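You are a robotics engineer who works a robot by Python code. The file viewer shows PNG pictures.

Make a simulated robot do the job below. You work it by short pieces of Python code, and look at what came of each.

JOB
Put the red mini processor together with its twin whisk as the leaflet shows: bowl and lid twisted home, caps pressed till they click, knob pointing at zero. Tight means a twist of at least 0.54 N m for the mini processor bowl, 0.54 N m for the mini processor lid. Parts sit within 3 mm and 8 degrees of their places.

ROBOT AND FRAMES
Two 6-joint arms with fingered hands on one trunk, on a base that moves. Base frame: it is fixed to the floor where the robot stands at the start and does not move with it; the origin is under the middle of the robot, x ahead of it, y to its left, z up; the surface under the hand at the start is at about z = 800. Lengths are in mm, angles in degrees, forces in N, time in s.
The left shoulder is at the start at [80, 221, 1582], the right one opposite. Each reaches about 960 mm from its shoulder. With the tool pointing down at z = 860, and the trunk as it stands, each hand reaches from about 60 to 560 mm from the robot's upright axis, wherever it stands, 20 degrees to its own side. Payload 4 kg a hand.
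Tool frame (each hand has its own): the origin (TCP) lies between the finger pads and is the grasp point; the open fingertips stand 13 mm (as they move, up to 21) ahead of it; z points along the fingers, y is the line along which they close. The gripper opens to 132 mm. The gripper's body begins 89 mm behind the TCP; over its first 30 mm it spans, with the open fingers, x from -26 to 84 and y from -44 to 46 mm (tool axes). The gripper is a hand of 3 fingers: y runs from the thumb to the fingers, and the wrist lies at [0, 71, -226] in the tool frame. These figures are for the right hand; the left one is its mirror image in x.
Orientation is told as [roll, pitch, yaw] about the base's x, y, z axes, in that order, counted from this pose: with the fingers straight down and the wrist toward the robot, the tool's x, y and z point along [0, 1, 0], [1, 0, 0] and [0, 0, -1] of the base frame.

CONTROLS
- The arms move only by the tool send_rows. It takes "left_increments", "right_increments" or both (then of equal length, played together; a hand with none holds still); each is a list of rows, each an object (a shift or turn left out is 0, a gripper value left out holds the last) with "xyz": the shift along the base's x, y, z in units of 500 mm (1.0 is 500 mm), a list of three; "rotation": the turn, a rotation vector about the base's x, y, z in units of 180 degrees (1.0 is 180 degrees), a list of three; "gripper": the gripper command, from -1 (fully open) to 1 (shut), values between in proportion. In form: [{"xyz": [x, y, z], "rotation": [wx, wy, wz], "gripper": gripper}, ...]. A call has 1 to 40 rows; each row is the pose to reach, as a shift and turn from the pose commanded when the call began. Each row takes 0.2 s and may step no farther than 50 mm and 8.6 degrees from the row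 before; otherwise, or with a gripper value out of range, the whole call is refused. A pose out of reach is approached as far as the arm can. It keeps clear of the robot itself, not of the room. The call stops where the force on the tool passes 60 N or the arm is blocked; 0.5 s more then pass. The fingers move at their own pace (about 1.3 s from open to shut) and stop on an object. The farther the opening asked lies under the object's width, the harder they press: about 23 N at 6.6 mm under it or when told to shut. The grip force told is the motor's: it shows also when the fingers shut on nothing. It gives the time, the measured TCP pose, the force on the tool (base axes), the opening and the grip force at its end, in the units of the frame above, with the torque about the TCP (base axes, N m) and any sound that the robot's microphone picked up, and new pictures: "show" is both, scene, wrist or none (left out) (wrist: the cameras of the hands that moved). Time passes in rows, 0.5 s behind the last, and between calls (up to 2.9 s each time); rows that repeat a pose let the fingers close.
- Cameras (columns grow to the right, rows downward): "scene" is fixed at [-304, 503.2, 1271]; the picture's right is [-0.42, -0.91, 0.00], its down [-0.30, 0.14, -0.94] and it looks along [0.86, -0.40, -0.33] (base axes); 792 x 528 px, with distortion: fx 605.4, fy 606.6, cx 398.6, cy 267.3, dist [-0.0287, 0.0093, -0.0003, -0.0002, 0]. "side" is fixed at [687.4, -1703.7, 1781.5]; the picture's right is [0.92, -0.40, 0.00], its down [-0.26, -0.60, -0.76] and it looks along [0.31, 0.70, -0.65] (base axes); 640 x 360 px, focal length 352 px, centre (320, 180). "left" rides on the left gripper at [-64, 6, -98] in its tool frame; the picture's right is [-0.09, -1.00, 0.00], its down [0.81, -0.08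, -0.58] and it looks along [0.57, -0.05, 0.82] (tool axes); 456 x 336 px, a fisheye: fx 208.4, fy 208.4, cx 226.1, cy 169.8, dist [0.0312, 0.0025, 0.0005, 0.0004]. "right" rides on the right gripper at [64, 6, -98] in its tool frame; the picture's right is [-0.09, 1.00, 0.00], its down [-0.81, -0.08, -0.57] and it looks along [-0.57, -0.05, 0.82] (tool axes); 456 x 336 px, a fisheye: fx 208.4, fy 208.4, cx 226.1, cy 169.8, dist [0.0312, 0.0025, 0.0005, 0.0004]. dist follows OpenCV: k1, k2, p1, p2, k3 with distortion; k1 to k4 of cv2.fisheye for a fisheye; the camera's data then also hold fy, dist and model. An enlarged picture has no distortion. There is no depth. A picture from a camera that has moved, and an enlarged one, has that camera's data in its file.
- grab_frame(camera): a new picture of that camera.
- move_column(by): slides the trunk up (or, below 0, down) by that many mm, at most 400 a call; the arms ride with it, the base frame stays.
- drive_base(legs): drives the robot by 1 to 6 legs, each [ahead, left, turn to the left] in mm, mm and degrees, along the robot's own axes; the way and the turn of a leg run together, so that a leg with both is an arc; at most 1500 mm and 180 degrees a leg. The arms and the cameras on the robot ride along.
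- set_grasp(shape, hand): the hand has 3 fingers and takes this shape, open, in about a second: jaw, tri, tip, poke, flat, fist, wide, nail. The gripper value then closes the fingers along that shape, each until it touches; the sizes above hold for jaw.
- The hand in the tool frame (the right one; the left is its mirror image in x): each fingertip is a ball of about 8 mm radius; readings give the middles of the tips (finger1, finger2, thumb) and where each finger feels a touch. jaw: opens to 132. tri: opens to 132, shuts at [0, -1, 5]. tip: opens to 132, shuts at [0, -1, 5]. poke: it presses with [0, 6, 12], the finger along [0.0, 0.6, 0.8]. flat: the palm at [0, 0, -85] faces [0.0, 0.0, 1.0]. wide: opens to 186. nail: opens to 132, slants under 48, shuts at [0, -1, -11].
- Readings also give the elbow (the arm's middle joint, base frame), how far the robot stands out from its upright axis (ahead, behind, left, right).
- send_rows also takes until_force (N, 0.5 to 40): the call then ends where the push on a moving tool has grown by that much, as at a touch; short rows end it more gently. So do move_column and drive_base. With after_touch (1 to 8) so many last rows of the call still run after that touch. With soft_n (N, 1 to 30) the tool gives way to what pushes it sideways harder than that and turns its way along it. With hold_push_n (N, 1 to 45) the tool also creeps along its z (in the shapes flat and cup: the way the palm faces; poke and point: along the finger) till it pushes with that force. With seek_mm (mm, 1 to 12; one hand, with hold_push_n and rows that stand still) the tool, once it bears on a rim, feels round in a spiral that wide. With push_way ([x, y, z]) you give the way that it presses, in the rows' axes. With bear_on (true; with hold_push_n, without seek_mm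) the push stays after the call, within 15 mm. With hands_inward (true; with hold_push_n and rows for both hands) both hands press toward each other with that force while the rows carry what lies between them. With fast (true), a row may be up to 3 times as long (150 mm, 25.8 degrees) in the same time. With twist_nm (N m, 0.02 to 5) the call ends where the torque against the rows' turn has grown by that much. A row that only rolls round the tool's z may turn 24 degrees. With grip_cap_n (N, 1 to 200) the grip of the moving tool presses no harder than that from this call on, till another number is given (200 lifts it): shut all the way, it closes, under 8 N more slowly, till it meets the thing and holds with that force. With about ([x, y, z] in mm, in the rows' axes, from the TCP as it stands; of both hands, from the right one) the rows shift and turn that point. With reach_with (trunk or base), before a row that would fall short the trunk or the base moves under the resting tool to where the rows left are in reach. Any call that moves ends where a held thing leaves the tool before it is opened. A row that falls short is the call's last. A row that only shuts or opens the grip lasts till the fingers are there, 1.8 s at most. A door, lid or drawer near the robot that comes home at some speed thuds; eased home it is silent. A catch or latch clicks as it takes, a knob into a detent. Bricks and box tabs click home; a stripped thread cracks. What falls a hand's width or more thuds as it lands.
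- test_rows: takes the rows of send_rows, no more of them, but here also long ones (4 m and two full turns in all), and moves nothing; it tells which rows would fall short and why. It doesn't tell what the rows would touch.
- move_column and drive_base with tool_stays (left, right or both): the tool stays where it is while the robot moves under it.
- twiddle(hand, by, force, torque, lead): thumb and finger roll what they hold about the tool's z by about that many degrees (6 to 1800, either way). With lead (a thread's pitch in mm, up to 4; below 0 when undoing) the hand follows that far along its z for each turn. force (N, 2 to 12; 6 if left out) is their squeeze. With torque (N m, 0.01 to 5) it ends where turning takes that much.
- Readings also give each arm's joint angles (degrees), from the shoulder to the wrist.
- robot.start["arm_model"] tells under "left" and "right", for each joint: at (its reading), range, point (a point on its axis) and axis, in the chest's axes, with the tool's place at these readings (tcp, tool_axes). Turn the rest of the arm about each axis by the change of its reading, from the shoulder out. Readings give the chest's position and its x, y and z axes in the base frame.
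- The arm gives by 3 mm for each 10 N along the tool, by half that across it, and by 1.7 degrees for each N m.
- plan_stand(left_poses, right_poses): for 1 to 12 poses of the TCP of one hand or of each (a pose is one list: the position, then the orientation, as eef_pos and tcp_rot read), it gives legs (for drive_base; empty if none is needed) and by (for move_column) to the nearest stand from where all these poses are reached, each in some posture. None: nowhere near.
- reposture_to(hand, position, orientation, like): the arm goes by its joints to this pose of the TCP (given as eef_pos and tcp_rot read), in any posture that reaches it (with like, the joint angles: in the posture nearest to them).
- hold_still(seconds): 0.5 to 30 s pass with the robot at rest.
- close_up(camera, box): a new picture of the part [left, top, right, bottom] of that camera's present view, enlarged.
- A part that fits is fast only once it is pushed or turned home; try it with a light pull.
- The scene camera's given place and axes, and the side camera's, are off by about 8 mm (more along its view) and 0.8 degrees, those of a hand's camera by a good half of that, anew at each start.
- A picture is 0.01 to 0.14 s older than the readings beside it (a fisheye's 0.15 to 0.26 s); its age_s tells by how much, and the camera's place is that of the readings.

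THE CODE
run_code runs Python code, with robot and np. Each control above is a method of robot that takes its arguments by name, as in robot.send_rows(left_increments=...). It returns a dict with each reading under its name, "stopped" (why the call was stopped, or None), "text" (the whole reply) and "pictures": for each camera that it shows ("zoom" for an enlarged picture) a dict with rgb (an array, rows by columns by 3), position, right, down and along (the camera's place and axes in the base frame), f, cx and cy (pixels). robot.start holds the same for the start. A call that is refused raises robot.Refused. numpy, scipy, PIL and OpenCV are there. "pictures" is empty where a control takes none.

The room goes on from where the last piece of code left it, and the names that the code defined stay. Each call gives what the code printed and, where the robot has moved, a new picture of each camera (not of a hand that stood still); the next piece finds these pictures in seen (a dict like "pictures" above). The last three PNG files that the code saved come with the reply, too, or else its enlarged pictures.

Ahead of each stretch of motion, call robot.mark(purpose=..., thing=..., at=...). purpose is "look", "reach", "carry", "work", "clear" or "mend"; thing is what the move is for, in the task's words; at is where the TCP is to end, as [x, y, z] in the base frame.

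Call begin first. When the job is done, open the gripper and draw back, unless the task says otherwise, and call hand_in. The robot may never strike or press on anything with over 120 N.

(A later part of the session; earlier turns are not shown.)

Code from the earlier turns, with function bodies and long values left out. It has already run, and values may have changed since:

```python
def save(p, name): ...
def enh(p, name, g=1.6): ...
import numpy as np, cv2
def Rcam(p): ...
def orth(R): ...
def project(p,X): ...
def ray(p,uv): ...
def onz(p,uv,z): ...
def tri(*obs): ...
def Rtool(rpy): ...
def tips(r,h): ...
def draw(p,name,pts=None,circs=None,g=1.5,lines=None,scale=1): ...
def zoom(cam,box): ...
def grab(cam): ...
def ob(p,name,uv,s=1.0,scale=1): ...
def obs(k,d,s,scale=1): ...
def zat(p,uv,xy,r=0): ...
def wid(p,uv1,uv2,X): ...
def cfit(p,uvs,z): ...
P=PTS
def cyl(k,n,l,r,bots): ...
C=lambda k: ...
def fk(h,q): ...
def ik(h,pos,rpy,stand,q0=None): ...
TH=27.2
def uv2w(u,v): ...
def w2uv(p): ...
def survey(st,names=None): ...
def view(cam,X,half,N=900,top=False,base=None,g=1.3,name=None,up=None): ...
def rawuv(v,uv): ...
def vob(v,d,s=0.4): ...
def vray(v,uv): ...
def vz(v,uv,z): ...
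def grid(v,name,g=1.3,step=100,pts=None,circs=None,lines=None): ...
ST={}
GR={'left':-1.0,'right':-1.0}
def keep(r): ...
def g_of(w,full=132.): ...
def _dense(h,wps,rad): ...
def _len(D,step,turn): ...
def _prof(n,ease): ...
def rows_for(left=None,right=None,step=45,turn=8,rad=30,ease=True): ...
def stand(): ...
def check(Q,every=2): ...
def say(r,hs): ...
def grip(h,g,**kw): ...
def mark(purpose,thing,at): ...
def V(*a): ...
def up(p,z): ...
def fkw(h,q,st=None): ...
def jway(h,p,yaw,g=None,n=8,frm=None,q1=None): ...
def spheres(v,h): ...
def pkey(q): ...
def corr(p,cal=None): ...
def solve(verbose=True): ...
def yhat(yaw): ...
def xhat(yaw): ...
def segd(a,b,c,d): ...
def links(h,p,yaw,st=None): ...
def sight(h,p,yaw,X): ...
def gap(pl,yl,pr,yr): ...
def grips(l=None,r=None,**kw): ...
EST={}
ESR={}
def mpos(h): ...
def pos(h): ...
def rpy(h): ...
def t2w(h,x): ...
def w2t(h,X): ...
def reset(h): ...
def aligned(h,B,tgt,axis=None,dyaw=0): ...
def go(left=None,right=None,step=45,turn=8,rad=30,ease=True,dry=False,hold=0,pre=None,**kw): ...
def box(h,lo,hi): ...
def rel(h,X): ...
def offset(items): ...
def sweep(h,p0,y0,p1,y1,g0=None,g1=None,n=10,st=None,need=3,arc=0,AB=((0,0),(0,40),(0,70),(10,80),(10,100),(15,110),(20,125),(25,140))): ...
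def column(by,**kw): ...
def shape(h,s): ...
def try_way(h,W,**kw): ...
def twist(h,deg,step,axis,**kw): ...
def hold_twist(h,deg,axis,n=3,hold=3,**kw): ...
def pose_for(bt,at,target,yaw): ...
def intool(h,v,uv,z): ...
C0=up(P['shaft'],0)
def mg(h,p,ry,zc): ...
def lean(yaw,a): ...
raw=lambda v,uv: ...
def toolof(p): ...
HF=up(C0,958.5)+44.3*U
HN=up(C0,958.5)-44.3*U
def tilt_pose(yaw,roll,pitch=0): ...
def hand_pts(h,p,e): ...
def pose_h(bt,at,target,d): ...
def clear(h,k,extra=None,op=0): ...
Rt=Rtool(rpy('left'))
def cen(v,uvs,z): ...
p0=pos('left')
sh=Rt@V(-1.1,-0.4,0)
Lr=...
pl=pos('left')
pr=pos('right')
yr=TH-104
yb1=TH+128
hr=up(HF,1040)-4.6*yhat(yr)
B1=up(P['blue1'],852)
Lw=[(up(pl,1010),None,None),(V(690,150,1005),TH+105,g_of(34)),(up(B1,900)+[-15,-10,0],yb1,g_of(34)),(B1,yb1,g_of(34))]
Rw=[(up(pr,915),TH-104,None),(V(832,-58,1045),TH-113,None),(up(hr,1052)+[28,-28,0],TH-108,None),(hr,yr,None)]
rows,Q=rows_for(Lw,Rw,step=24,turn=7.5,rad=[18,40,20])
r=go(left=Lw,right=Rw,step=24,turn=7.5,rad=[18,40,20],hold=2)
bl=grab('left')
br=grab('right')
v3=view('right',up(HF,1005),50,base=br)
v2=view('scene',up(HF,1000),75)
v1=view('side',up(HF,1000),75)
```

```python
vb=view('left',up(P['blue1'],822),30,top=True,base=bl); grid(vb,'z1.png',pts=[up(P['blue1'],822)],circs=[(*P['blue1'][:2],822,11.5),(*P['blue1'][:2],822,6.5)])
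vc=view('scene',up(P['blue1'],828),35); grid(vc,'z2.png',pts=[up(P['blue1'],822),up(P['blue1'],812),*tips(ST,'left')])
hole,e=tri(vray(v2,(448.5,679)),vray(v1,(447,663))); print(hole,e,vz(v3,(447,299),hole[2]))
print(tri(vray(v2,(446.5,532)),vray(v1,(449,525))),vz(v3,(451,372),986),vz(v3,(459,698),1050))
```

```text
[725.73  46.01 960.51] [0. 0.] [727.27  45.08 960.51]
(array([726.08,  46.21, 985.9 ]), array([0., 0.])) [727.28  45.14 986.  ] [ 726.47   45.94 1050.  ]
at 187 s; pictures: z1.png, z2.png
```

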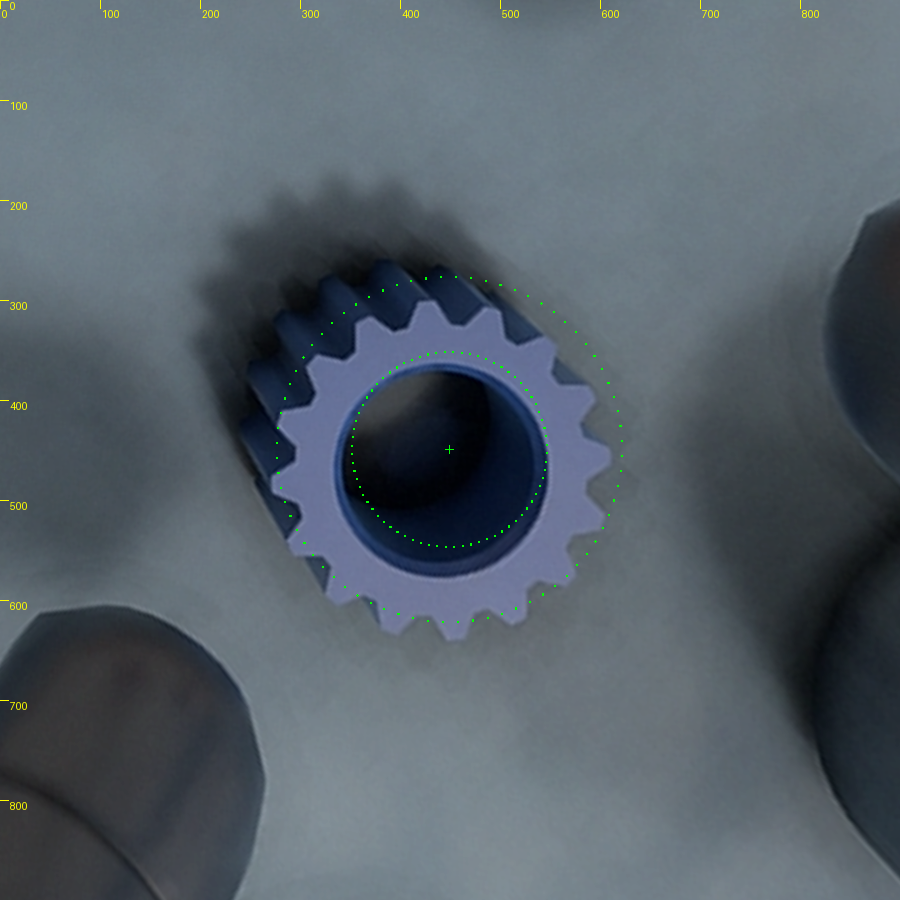

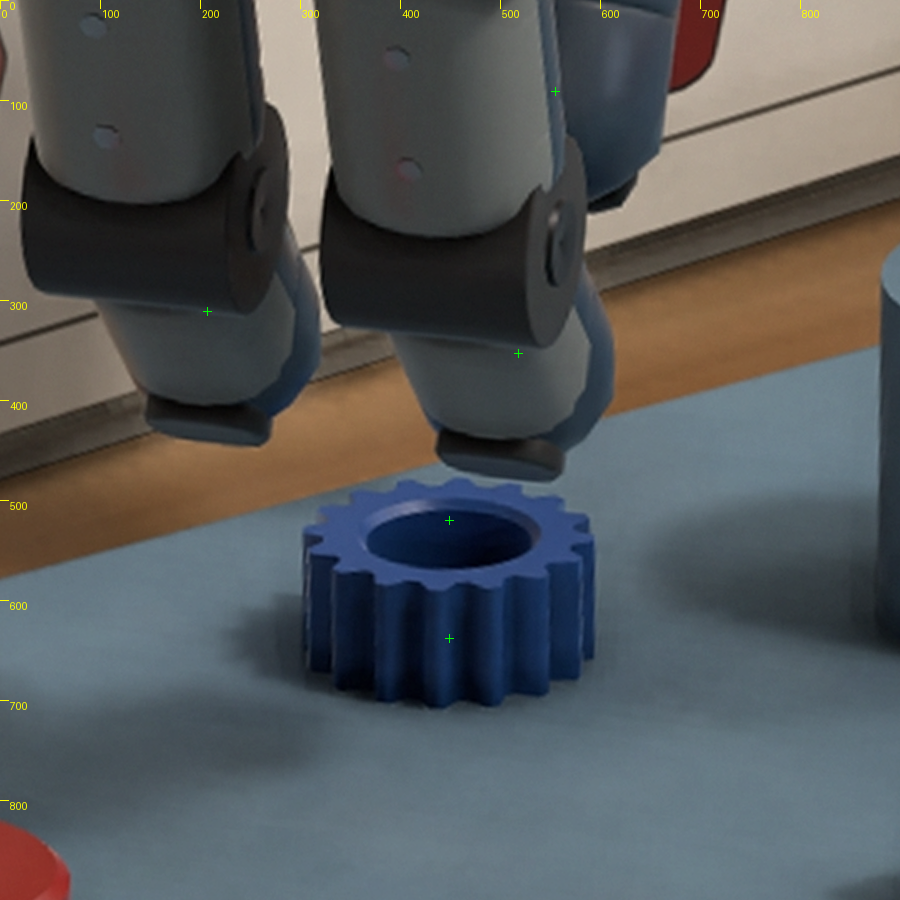

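```python
G1=tri(vray(vb,(441,470)),vray(vc,(449,533)))[0]; print(G1)
tl=up(G1,827.5)-1.6*yhat(yb1)
pr=pos('right'); Rt=Rtool(rpy('right')); dy=Rt@V(0,1,0); dx=Rt@V(1,0,0)
a=pr+[-0.2,-0.1,0]
Rw=[(up(a,1000),None,g_of(12)),(up(a,996)+2.6*dy+0.4*dx,None,g_of(21)),(up(a,979)+2.6*dy+0.4*dx,None,g_of(21))]
rows,Q=rows_for([(up(tl,845),yb1,None),(tl,yb1,None)],Rw,step=6,rad=1)
for i,w in enumerate(rows['right_increments']):   # keep each change of the opening over 3 mm
    z=Q['right'][i,2]; w['gripper']=g_of(12 if z>1001 else (16.5 if z>996 else 21))
print(np.round(Q['right'][:,:3],1),[round((1-w['gripper'])*66,1) for w in rows['right_increments']])
mark('carry','twin whisk: whisk',Q['right'][-1,:3])
r=keep(robot.send_rows(**rows,until_force=4)); say(r,['left','right']); GR['right']=g_of(21)
if r['stopped']: reset('left'); reset('right')
else:
    for h in Q: EST[h]=Q[h][-1,:3]+0.35*(mpos(h)-Q[h][-1,:3])
bl=grab('left'); br=grab('right')
v3=view('right',up(HF,970),45,base=br); grid(v3,'z3.png',pts=[HF],circs=[(*HF,12.35)])
v2=view('scene',up(HF,955),65); grid(v2,'z2.png',pts=[HF,HN])
v1=view('side',up(HF,955),65); grid(v1,'z1.png',pts=[HF,HN])
```

```text
[763.78 353.2  821.72]
[[ 725.    49.8 1036.7]
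 [ 725.    49.8 1030.9]
 [ 725.    49.7 1025.2]
 [ 724.9   49.7 1019.4]
 [ 724.9   49.7 1013.6]
 [ 724.9   49.7 1007.8]
 [ 724.8   49.7 1002. ]
 [ 725.6   47.7  996.8]
 [ 725.8   47.2  991.1]
 [ 725.8   47.2  985.4]
 [ 725.8   47.2  981. ]
 [ 725.8   47.2  979. ]] [12.0, 12.0, 12.0, 12.0, 12.0, 12.0, 12.0, 16.5, 21.0, 21.0, 21.0, 21.0]
left t 190.4 pos [765.5, 352.3, 827.2] rot [-0.1, -0.1, 155.0] F [-0.4, 0.5, -0.2] T [-0.01, 0.01, -0.03] w 33.5 grip 0.1 tips [[-12.1, 24.7, 4.7], [12.1, 23.1, 5.9], [0.6, -25.9, 3.9]] chest z 1442.4
right t 190.4 pos [723.9, 47.6, 978.5] rot [0.0, -0.2, -76.7] F [0.3, 0.3, -0.6] T [0.02, -0.03, 0.01] w 21.3 grip 0.0 tips [[12.4, 17.8, 5.1], [-12.1, 19.3, 4.5], [0.1, -19.9, 3.9]] chest z 1442.4
  > left joints allow a turn about the tool's z of: [20.0, -40.0]
  > right joints allow a turn about the tool's z of: [50.0, -20.0]
at 190 s; pictures: scene, right, left, side, z3.png, z2.png, z1.png
```

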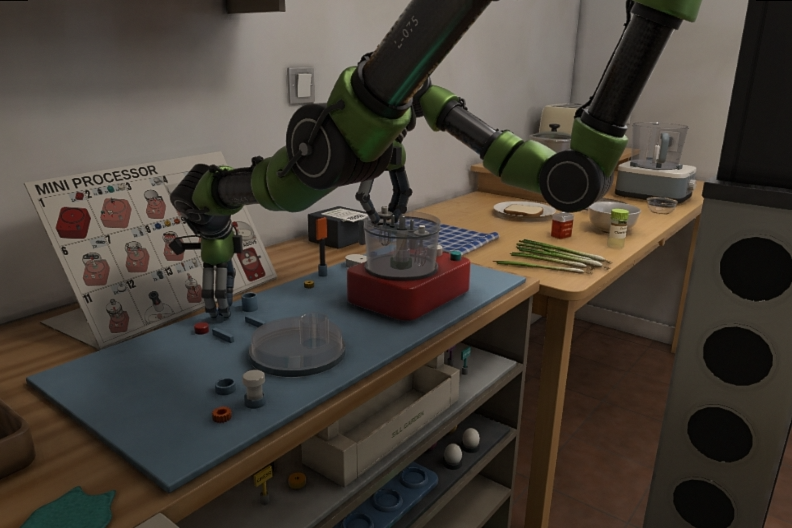

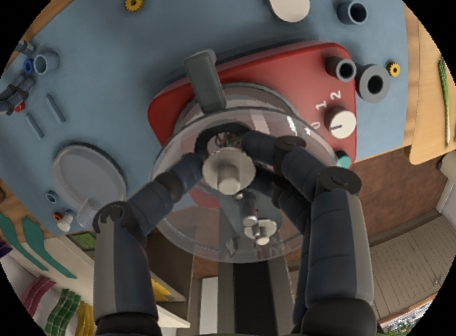

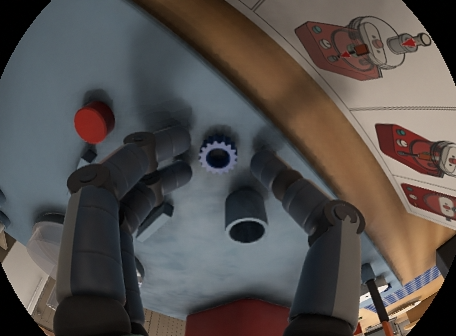

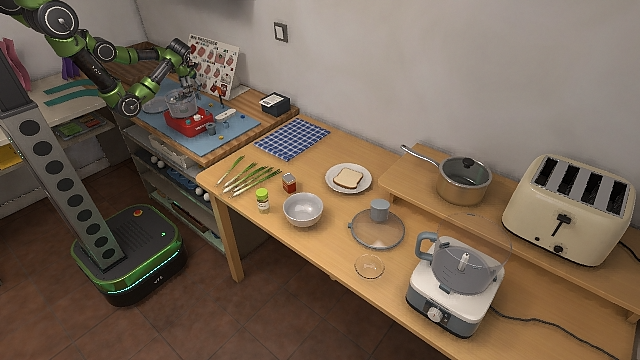

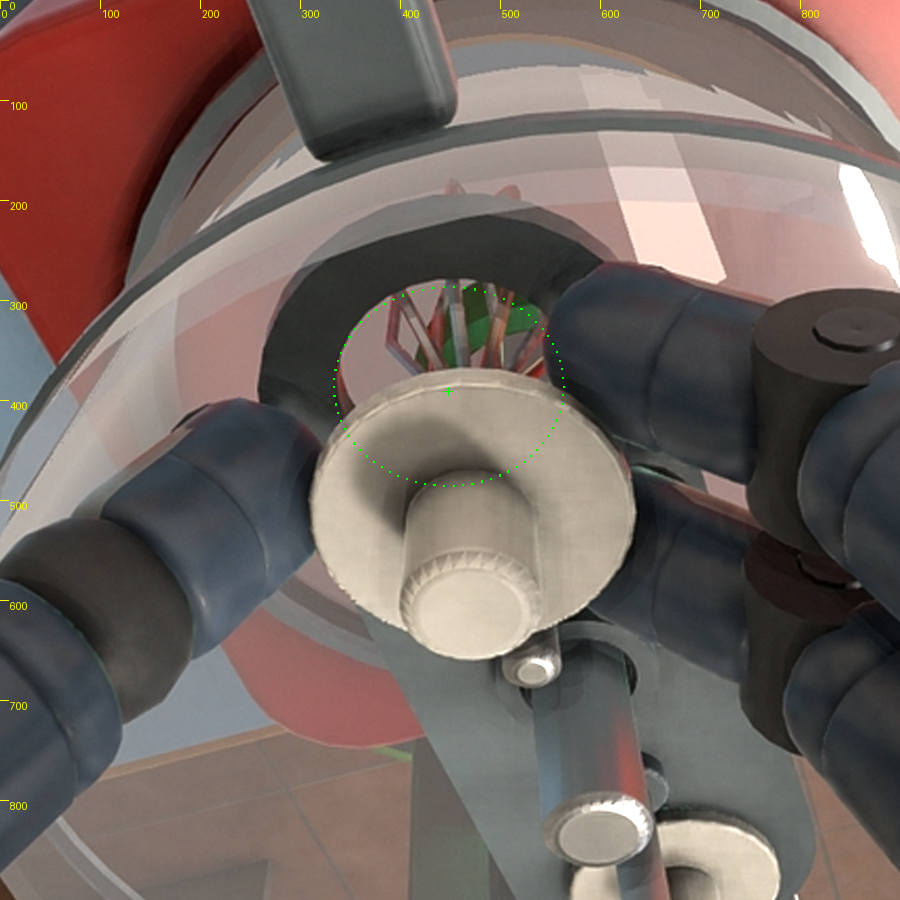

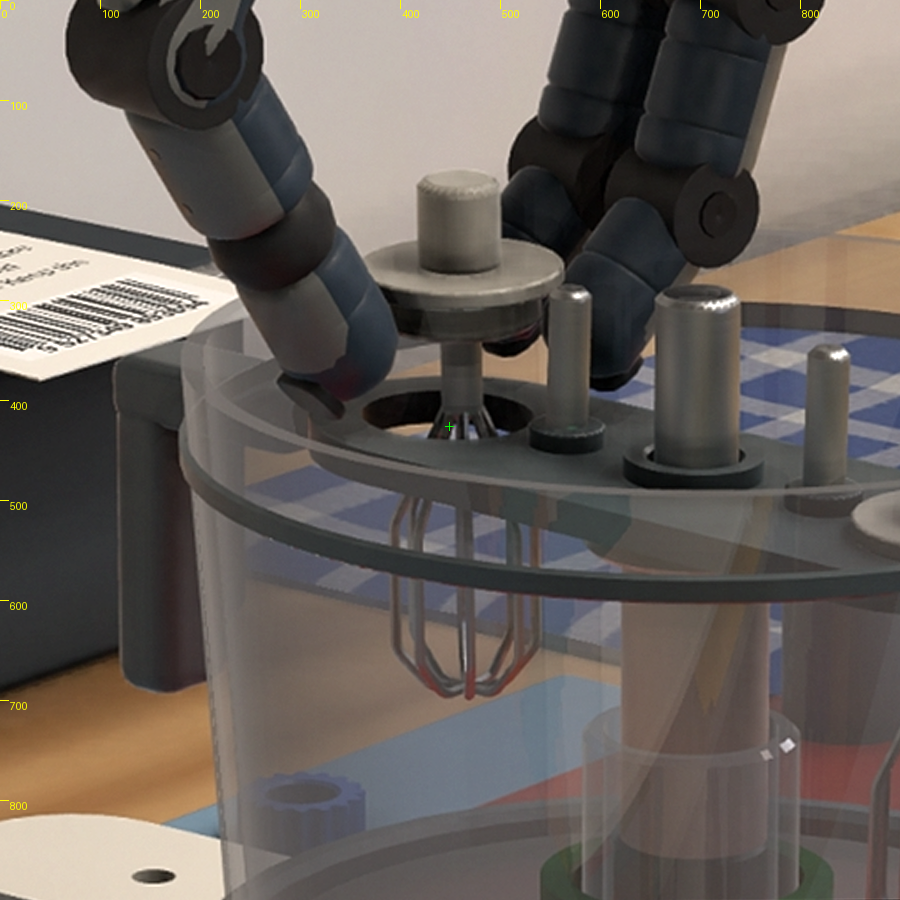

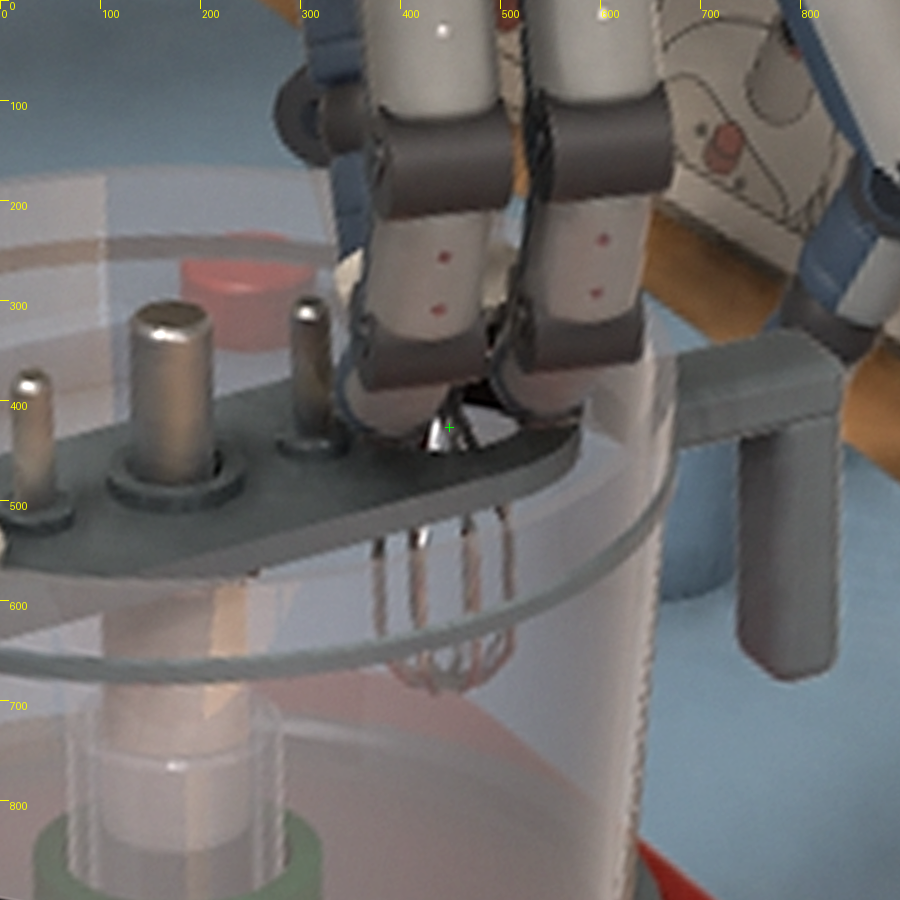

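```python
sh=offset([(v2,(456,380),(447.5,414),0.3,HF),(v1,(444,410),(447,420),0.4,HF)])
p0=pos('right')
Rr=[dict(xyz=((sh*f+[0,0,b])/500).tolist(),gripper=g_of(w)) for f,b,w in((1,0,21),(1,-0.3,21),(1,-0.3,25),(1,-0.3,29),(1,-0.3,33),(1,-0.3,33))]
mark('carry','twin whisk: whisk',p0+sh)
r=keep(robot.send_rows(right_increments=Rr)); say(r,['right']); GR['right']=g_of(33); EST['right']=p0+sh+[0,0,-0.3]
v2=view('scene',up(C0,950),80); grid(v2,'z2.png',pts=[HF,HN,up(HF,897.7),up(HN,897.7)])
br=grab('right'); v3=view('right',up(C0,962),80,top=True,base=br); grid(v3,'z3.png',pts=[up(HF,962),up(HN,962)])
mark('reach','blue gear',up(pos('left'),825))
r=go(left=[(pos('left')+[0,0,-5],None,None)],step=1.3,ease=False,until_force=2.5)
vc=view('scene',up(P['blue1'],828),35); grid(vc,'z1.png',pts=[up(P['blue1'],822),up(P['blue1'],812),*tips(ST,'left')])
```

```text
shift [0.46 1.14] residuals [ 0. -0.]
right t 191.8 pos [725.5, 49.9, 978.0] rot [0.0, -0.2, -76.7] F [0.3, -0.7, -0.5] T [0.01, -0.01, 0.0] w 32.6 grip 0.0 tips [[12.1, 24.3, 5.8], [-11.7, 24.0, 6.3], [0.1, -25.1, 4.5]] chest z 1442.4
  > left_mean force: [0.15, -0.19, 0.08]
  > right_mean force: [-0.17, 0.05, -0.09]
  > right joints allow a turn about the tool's z of: [50.0, -20.0]
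  (left off plan by [1.08 1.55 3.61] [-0.06 -0.06 -0.16] )
STOPPED: stopped in row 3 (left hand): the force on the tool changed by as much as was asked; the commanded pose now lies on the row's line, as far along as the tool got
left t 193.0 pos [766.4, 354.0, 826.0] rot [-0.1, -0.1, 155.0] F [0.6, 0.0, 0.4] T [-0.02, -0.04, 0.0] w 33.8 grip 0.0 tips [[-12.1, 24.7, 4.7], [12.0, 24.8, 5.4], [0.6, -25.9, 3.9]] chest z 1442.4
  > left_touch: [-, -, [1.6, -27.8, 15.8]]
  > left joints allow a turn about the tool's z of: [20.0, -40.0]
  > stopped in row 3 (left hand): the force on the tool changed by as much as was asked; the commanded pose now lies on the row's line, as far along as the tool got
at 193 s; pictures: scene, right, side, z2.png, z3.png, z1.png
```

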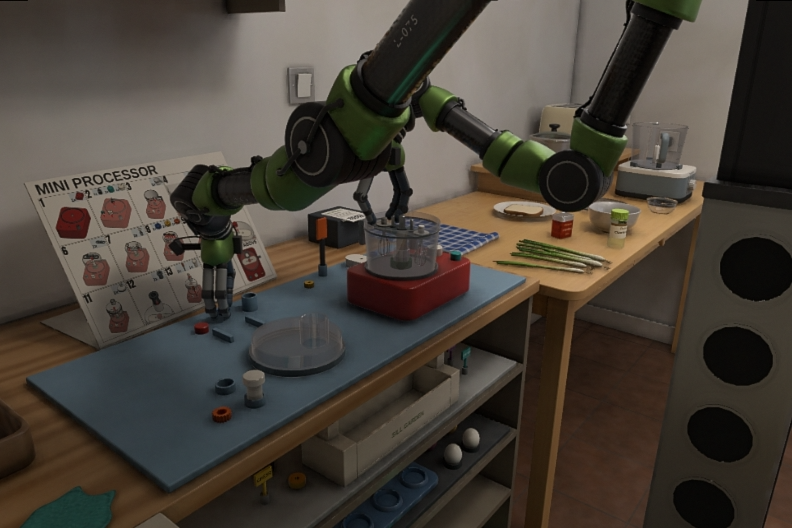

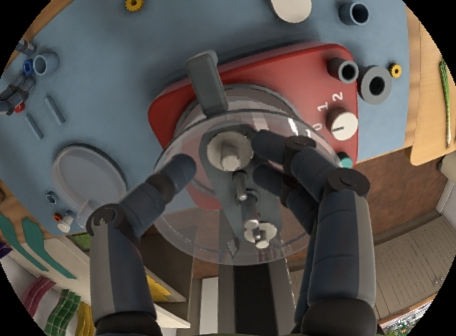

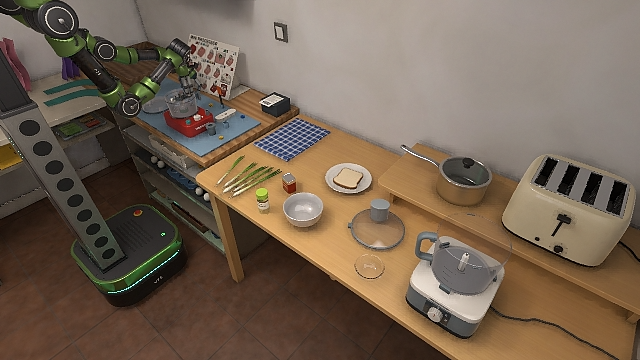

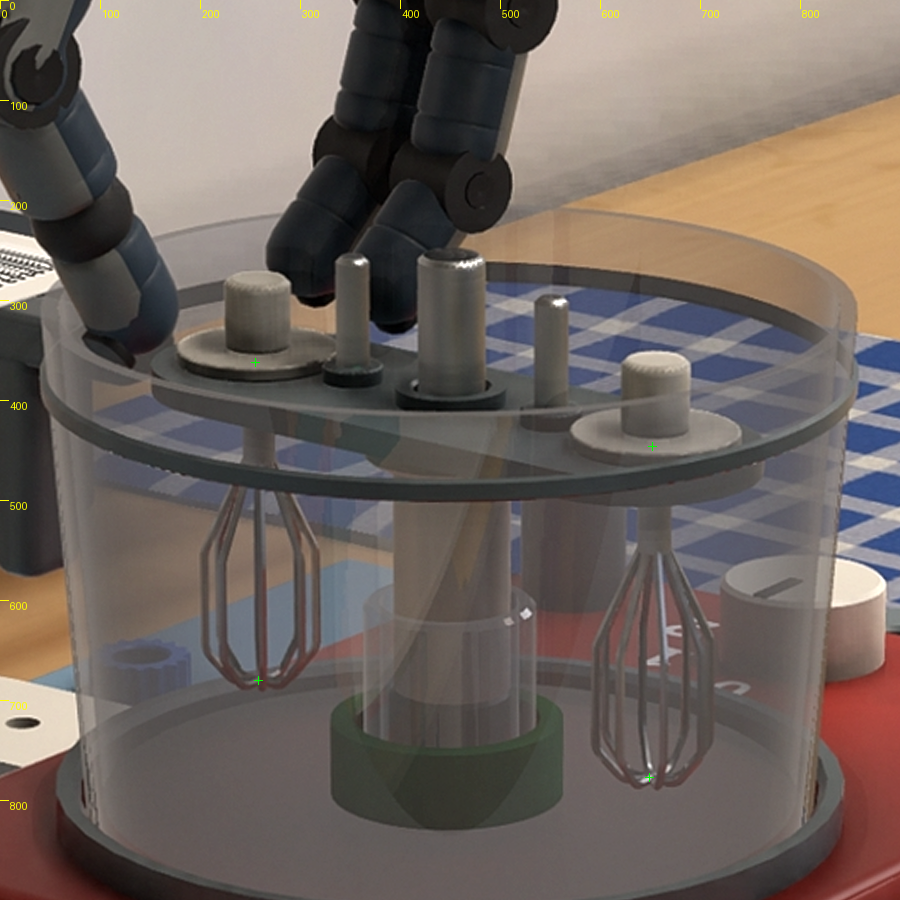

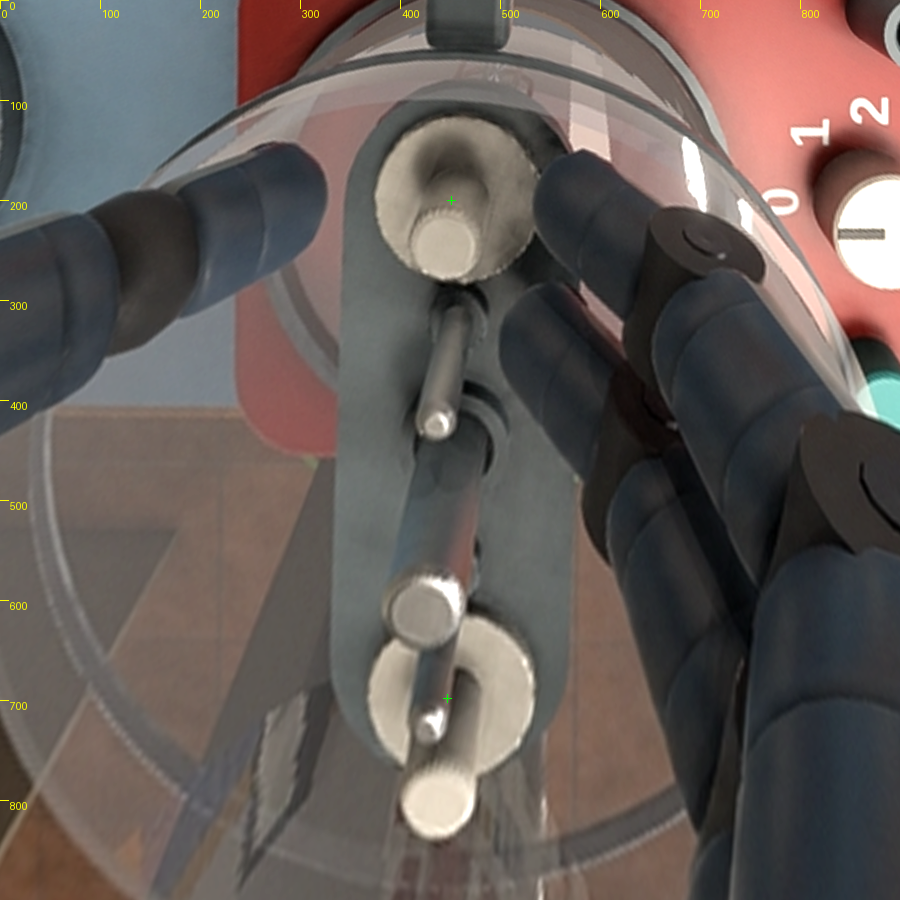

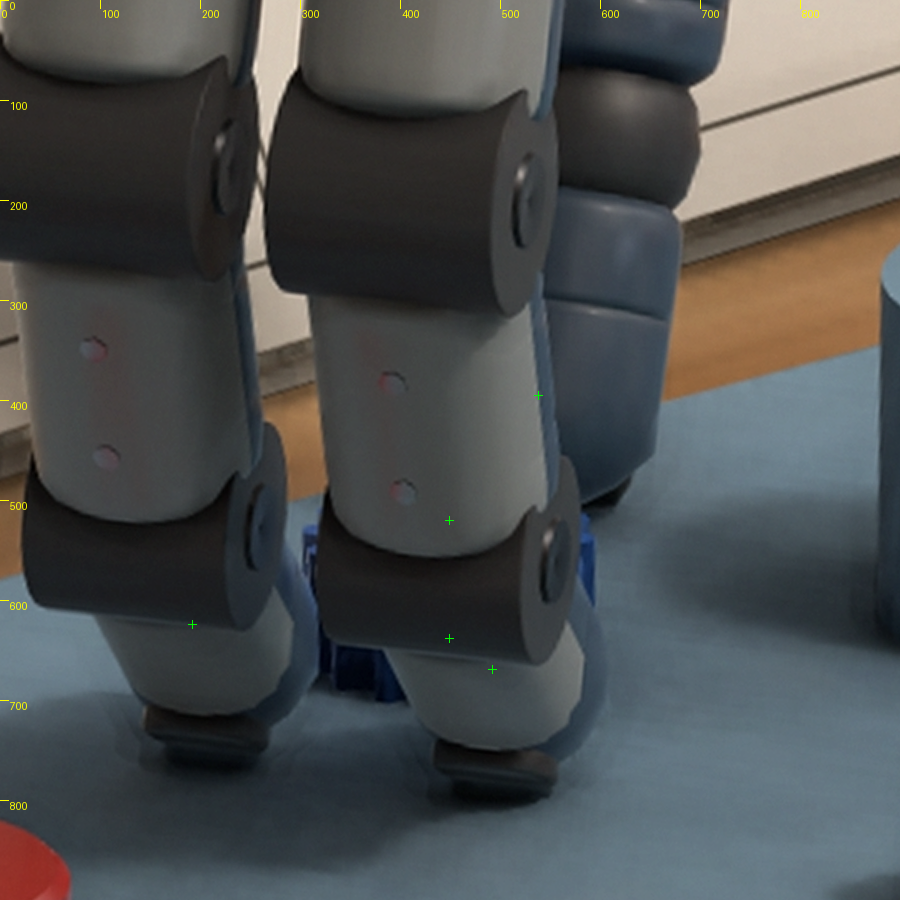

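```python
EST['left']=V(765.6,352.8,826.0); ESR['left']=V(-0.1,-0.1,155.1)
def pinch(h,w0,dz=-1.6,cap=6,wend=4):
    rows=[dict(xyz=[0,0,dz*0.6/500],gripper=g_of(w0)),dict(xyz=[0,0,dz/500],gripper=g_of(wend))]+[dict(xyz=[0,0,dz/500],gripper=g_of(wend))]*3
    r=keep(robot.send_rows(**{h+'_increments':rows},grip_cap_n=cap)); EST[h]=pos(h)+[0,0,dz]; GR[h]=g_of(wend); say(r,[h]); return r
r=pinch('left',24)
bl=grab('left'); vb=view('left',t2w('left',[0,1,5]),30,base=bl); grid(vb,'z1.png',pts=tips(ST,'left'))
vs=view('side',up(P['blue1'],828),35); grid(vs,'z2.png')
```

```text
left t 194.6 pos [767.2, 350.4, 826.0] rot [-0.1, 0.0, 155.0] F [1.3, -0.7, 2.9] T [-0.03, 0.05, 0.0] w 13.5 grip 5.9 tips [[-12.2, 13.0, 5.5], [12.0, 14.2, 5.1], [-0.1, -14.9, 2.9]] chest z 1442.4
  > left_mean force: [1.45, -0.72, 3.01]
  > left_touch: [[-8.6, 8.5, 5.2], [8.2, 10.4, 7.2], [-0.7, -8.8, 3.9]]
  > right_mean force: [0.13, -0.05, -0.1]
  > left joints allow a turn about the tool's z of: [20.0, -40.0]
at 195 s; pictures: scene, left, side, z1.png, z2.png
```

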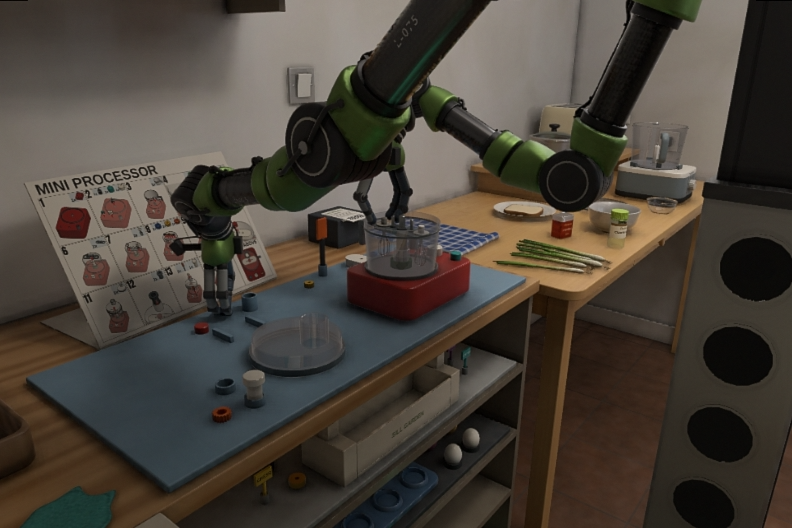

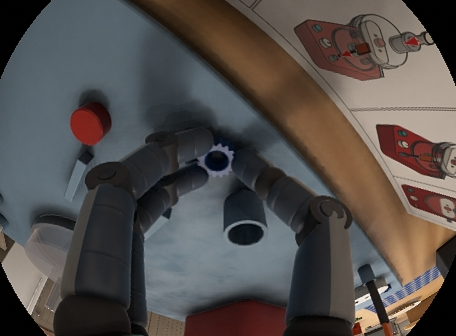

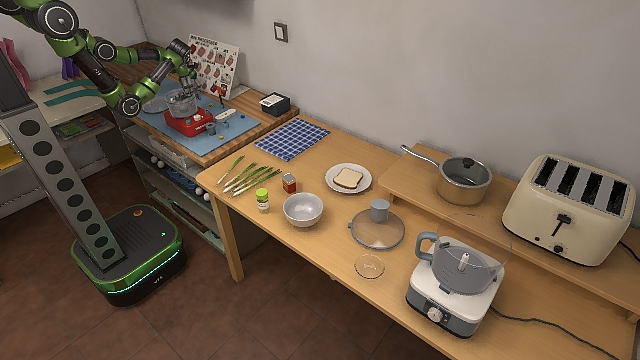

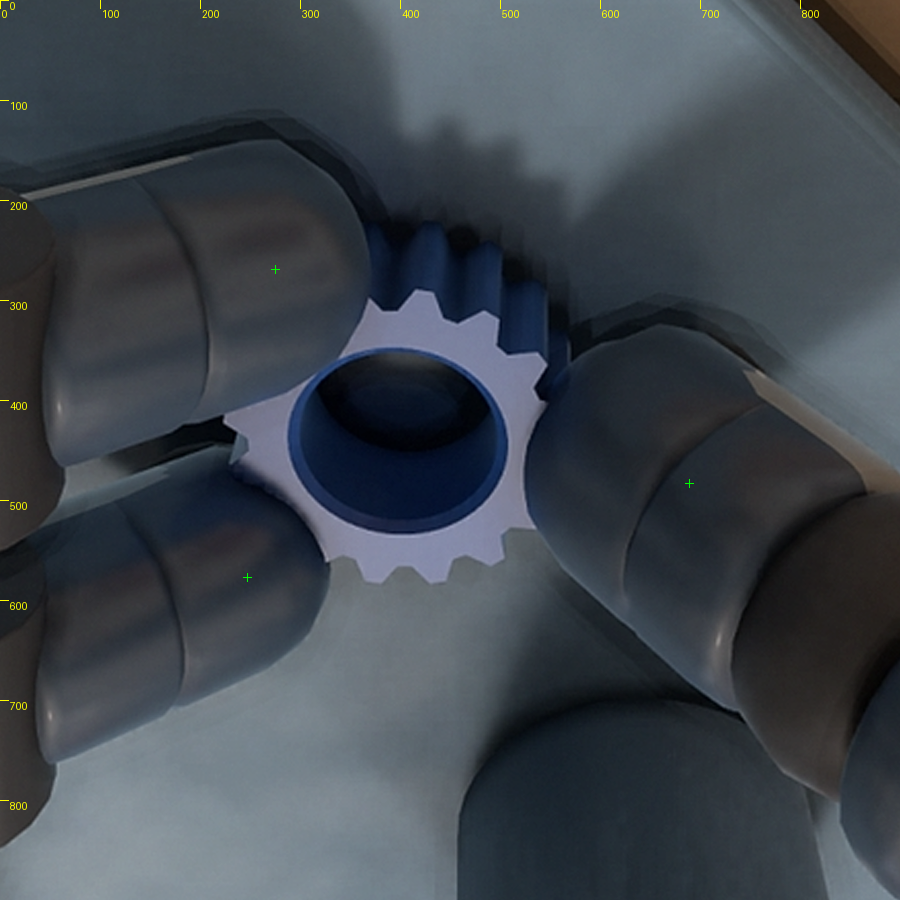

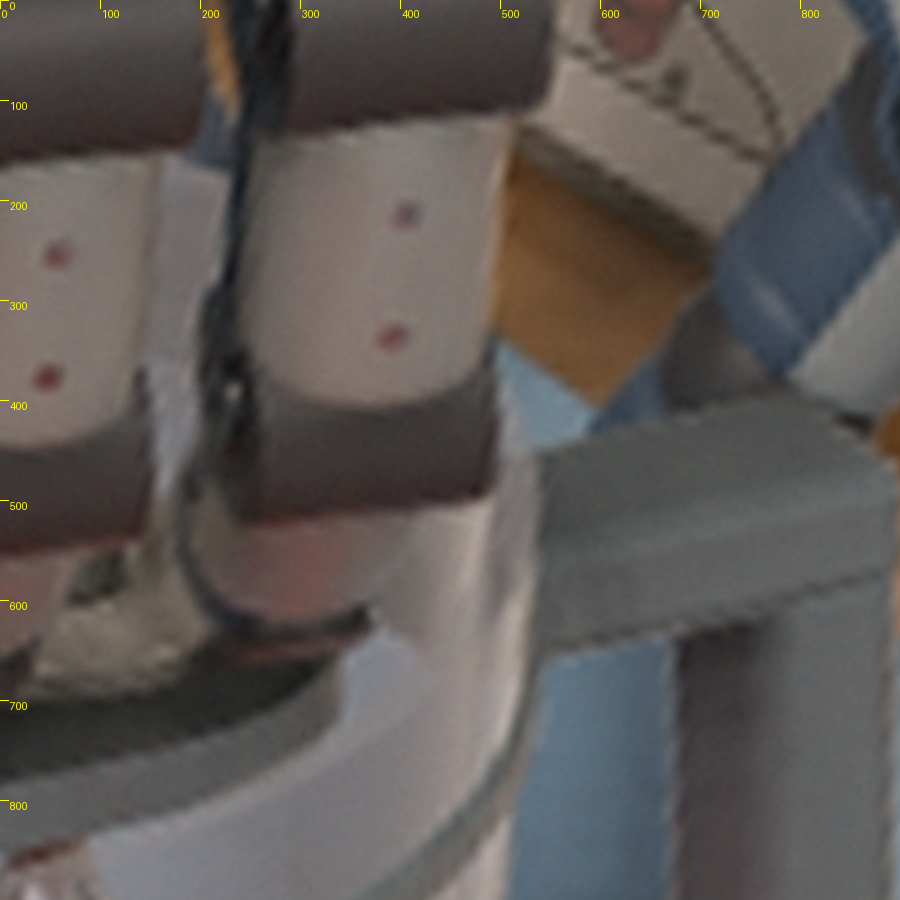

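```python
pl=pos('left'); pr=pos('right'); yb2=TH-138
B2=up(P['blue2'],850)
for ry in(-125,-132,-138,-145): print(ry,np.round(ik('right',up(B2,825),[0,0,TH+ry],stand(),np.array(ST['right_joint angles']))[0]),np.round(ik('right',up(B2,825),[0,0,TH+ry],stand(),np.array(ST['right_joint angles']))[1:],1))
Lw=[(up(pl,846),None,None)]
Rw=[(up(pr,1008),None,None),(V(850,0,995),TH-122,g_of(34)),(up(B2,895)+[-12,3,0],yb2,g_of(34)),(B2,yb2,g_of(34))]
rows,Q=rows_for(Lw,Rw,step=40,rad=[12,50,20])
for k in Q['right']: print(np.round(k[:6]),clear('right',k))
go(left=Lw,right=Rw,step=40,rad=[12,50,20],dry=True)
```

```text
-125 [ 13.  51.   0.  12.  46. -56.  88.] [ 1.9 10.1]
-132 [ 12.  45.   0.  24.  43. -55.  99.] [ 0. 22.]
-138 [ 12.  42.   0.  30.  40. -54. 107.] [ 0.  28.4]
-145 [ 11.  39.   0.  35.  37. -51. 116.] [ 0.  33.3]
[ 726.   48. 1000.    0.   -0.  -77.] {'spat': 163, 'handle': 33, 'bowl': 2, 'base': 106, 'holder': 119, 'sleeve': 187}
[ 760.   35. 1004.    0.   -0.  -82.] {'spat': 143, 'handle': 38, 'bowl': 6, 'base': 110, 'holder': 107, 'sleeve': 178}
[ 797.   20. 1000.    0.   -0.  -87.] {'spat': 117, 'handle': 40, 'bowl': 19, 'base': 106, 'holder': 94, 'sleeve': 163}
[834.   7. 993.   0.  -0. -93.] {'spat': 95, 'handle': 60, 'bowl': 55, 'base': 100, 'holder': 84, 'sleeve': 152}
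[868.  -5. 975.   0.  -0. -98.] {'spat': 84, 'handle': 86, 'bowl': 89, 'base': 91, 'holder': 78, 'sleeve': 140}
[ 897.  -13.  949.    0.    0. -102.] {'spat': 76, 'handle': 115, 'bowl': 118, 'base': 84, 'holder': 81, 'sleeve': 129}
[ 925.  -21.  921.    0.    0. -107.] {'spat': 80, 'handle': 143, 'bowl': 144, 'base': 90, 'holder': 94, 'sleeve': 123}
[ 950.  -28.  892.    0.    0. -110.] {'spat': 98, 'handle': 164, 'bowl': 165, 'base': 102, 'holder': 114, 'sleeve': 126}
[ 960.  -30.  863.    0.    0. -111.] {'spat': 103, 'handle': 172, 'bowl': 174, 'base': 109, 'holder': 121, 'sleeve': 127}
[ 963.  -31.  850.    0.    0. -111.] {'spat': 104, 'handle': 176, 'bowl': 178, 'base': 111, 'holder': 124, 'sleeve': 126}
left rows 10 joint margins [31, 33, 35, 37, 39, 39] end q [ -3.  38.   0.  41.  36. -56. 117.]
right rows 10 joint margins [13, 17, 26, 39, 45, 39] end q [ 12.  39.   0.  41.  37. -59. 112.]
every row is in reach
left
at 195 s; pictures: scene, side
```

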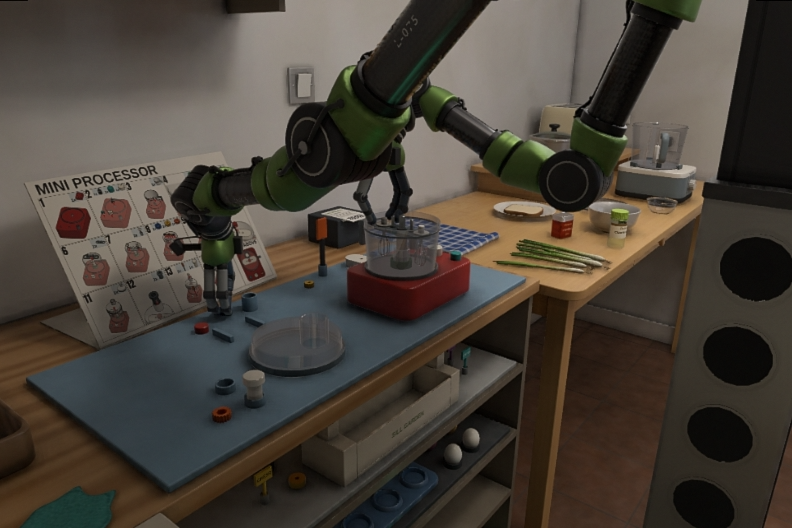

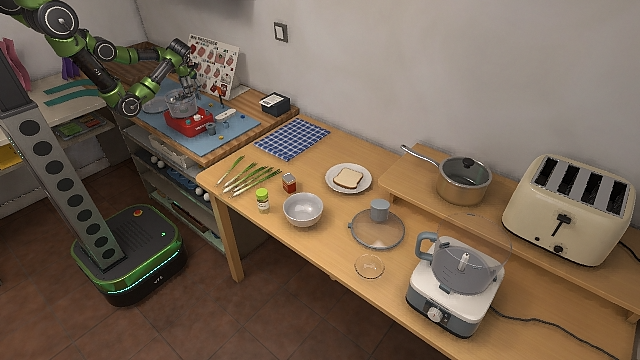

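```python
mark('reach','blue gear',B2)
r=go(left=Lw,right=Rw,step=40,rad=[12,50,20],hold=1)
bl=grab('left'); br=grab('right')
vb=view('left',t2w('left',[0,1,5]),30,base=bl); grid(vb,'z1.png',pts=tips(ST,'left'))
vs=view('side',t2w('left',[0,1,5]),35); grid(vs,'z2.png',pts=[t2w('left',[0,1,5])])
vr=view('right',up(P['blue2'],821.5),30,top=True,base=br); grid(vr,'z3.png',pts=[up(P['blue2'],821.5)],circs=[(*P['blue2'][:2],821.5,11.3)])
```

```text
(left est [765.81 352.35 846.6 ] meas-plan [ 0.6 -1.3  1.7] [ 0.   0.  -0.1] )
  (right est [963.59 -31.37 849.89] meas-plan [ 0.32 -0.66 -0.3 ] [-0.2 -0.3  0.1] )
left t 197.3 pos [766.2, 351.5, 847.7] rot [-0.1, -0.1, 155.0] F [-0.5, 0.2, -0.1] T [-0.01, -0.01, -0.01] w 12.2 grip 3.9 tips [[-12.2, 13.0, 5.5], [12.0, 14.2, 5.1], [-0.6, -15.0, 4.3]] chest z 1442.2
right t 197.3 pos [963.8, -31.8, 849.7] rot [-0.2, -0.3, -110.7] F [0.0, 1.2, -0.2] T [0.02, 0.01, 0.02] w 32.9 grip 0.0 tips [[12.3, 25.3, 5.0], [-11.7, 24.0, 6.3], [0.4, -26.3, 4.2]] chest z 1442.2
  > left_touch: [[-7.6, 9.2, 5.7], [7.2, 9.8, 4.7], [-1.7, -8.0, 3.7]]
  > left joints allow a turn about the tool's z of: [30.0, -40.0]
  > right joints allow a turn about the tool's z of: [40.0, -20.0]
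at 197 s; pictures: scene, right, left, side, z1.png, z2.png, z3.png
```

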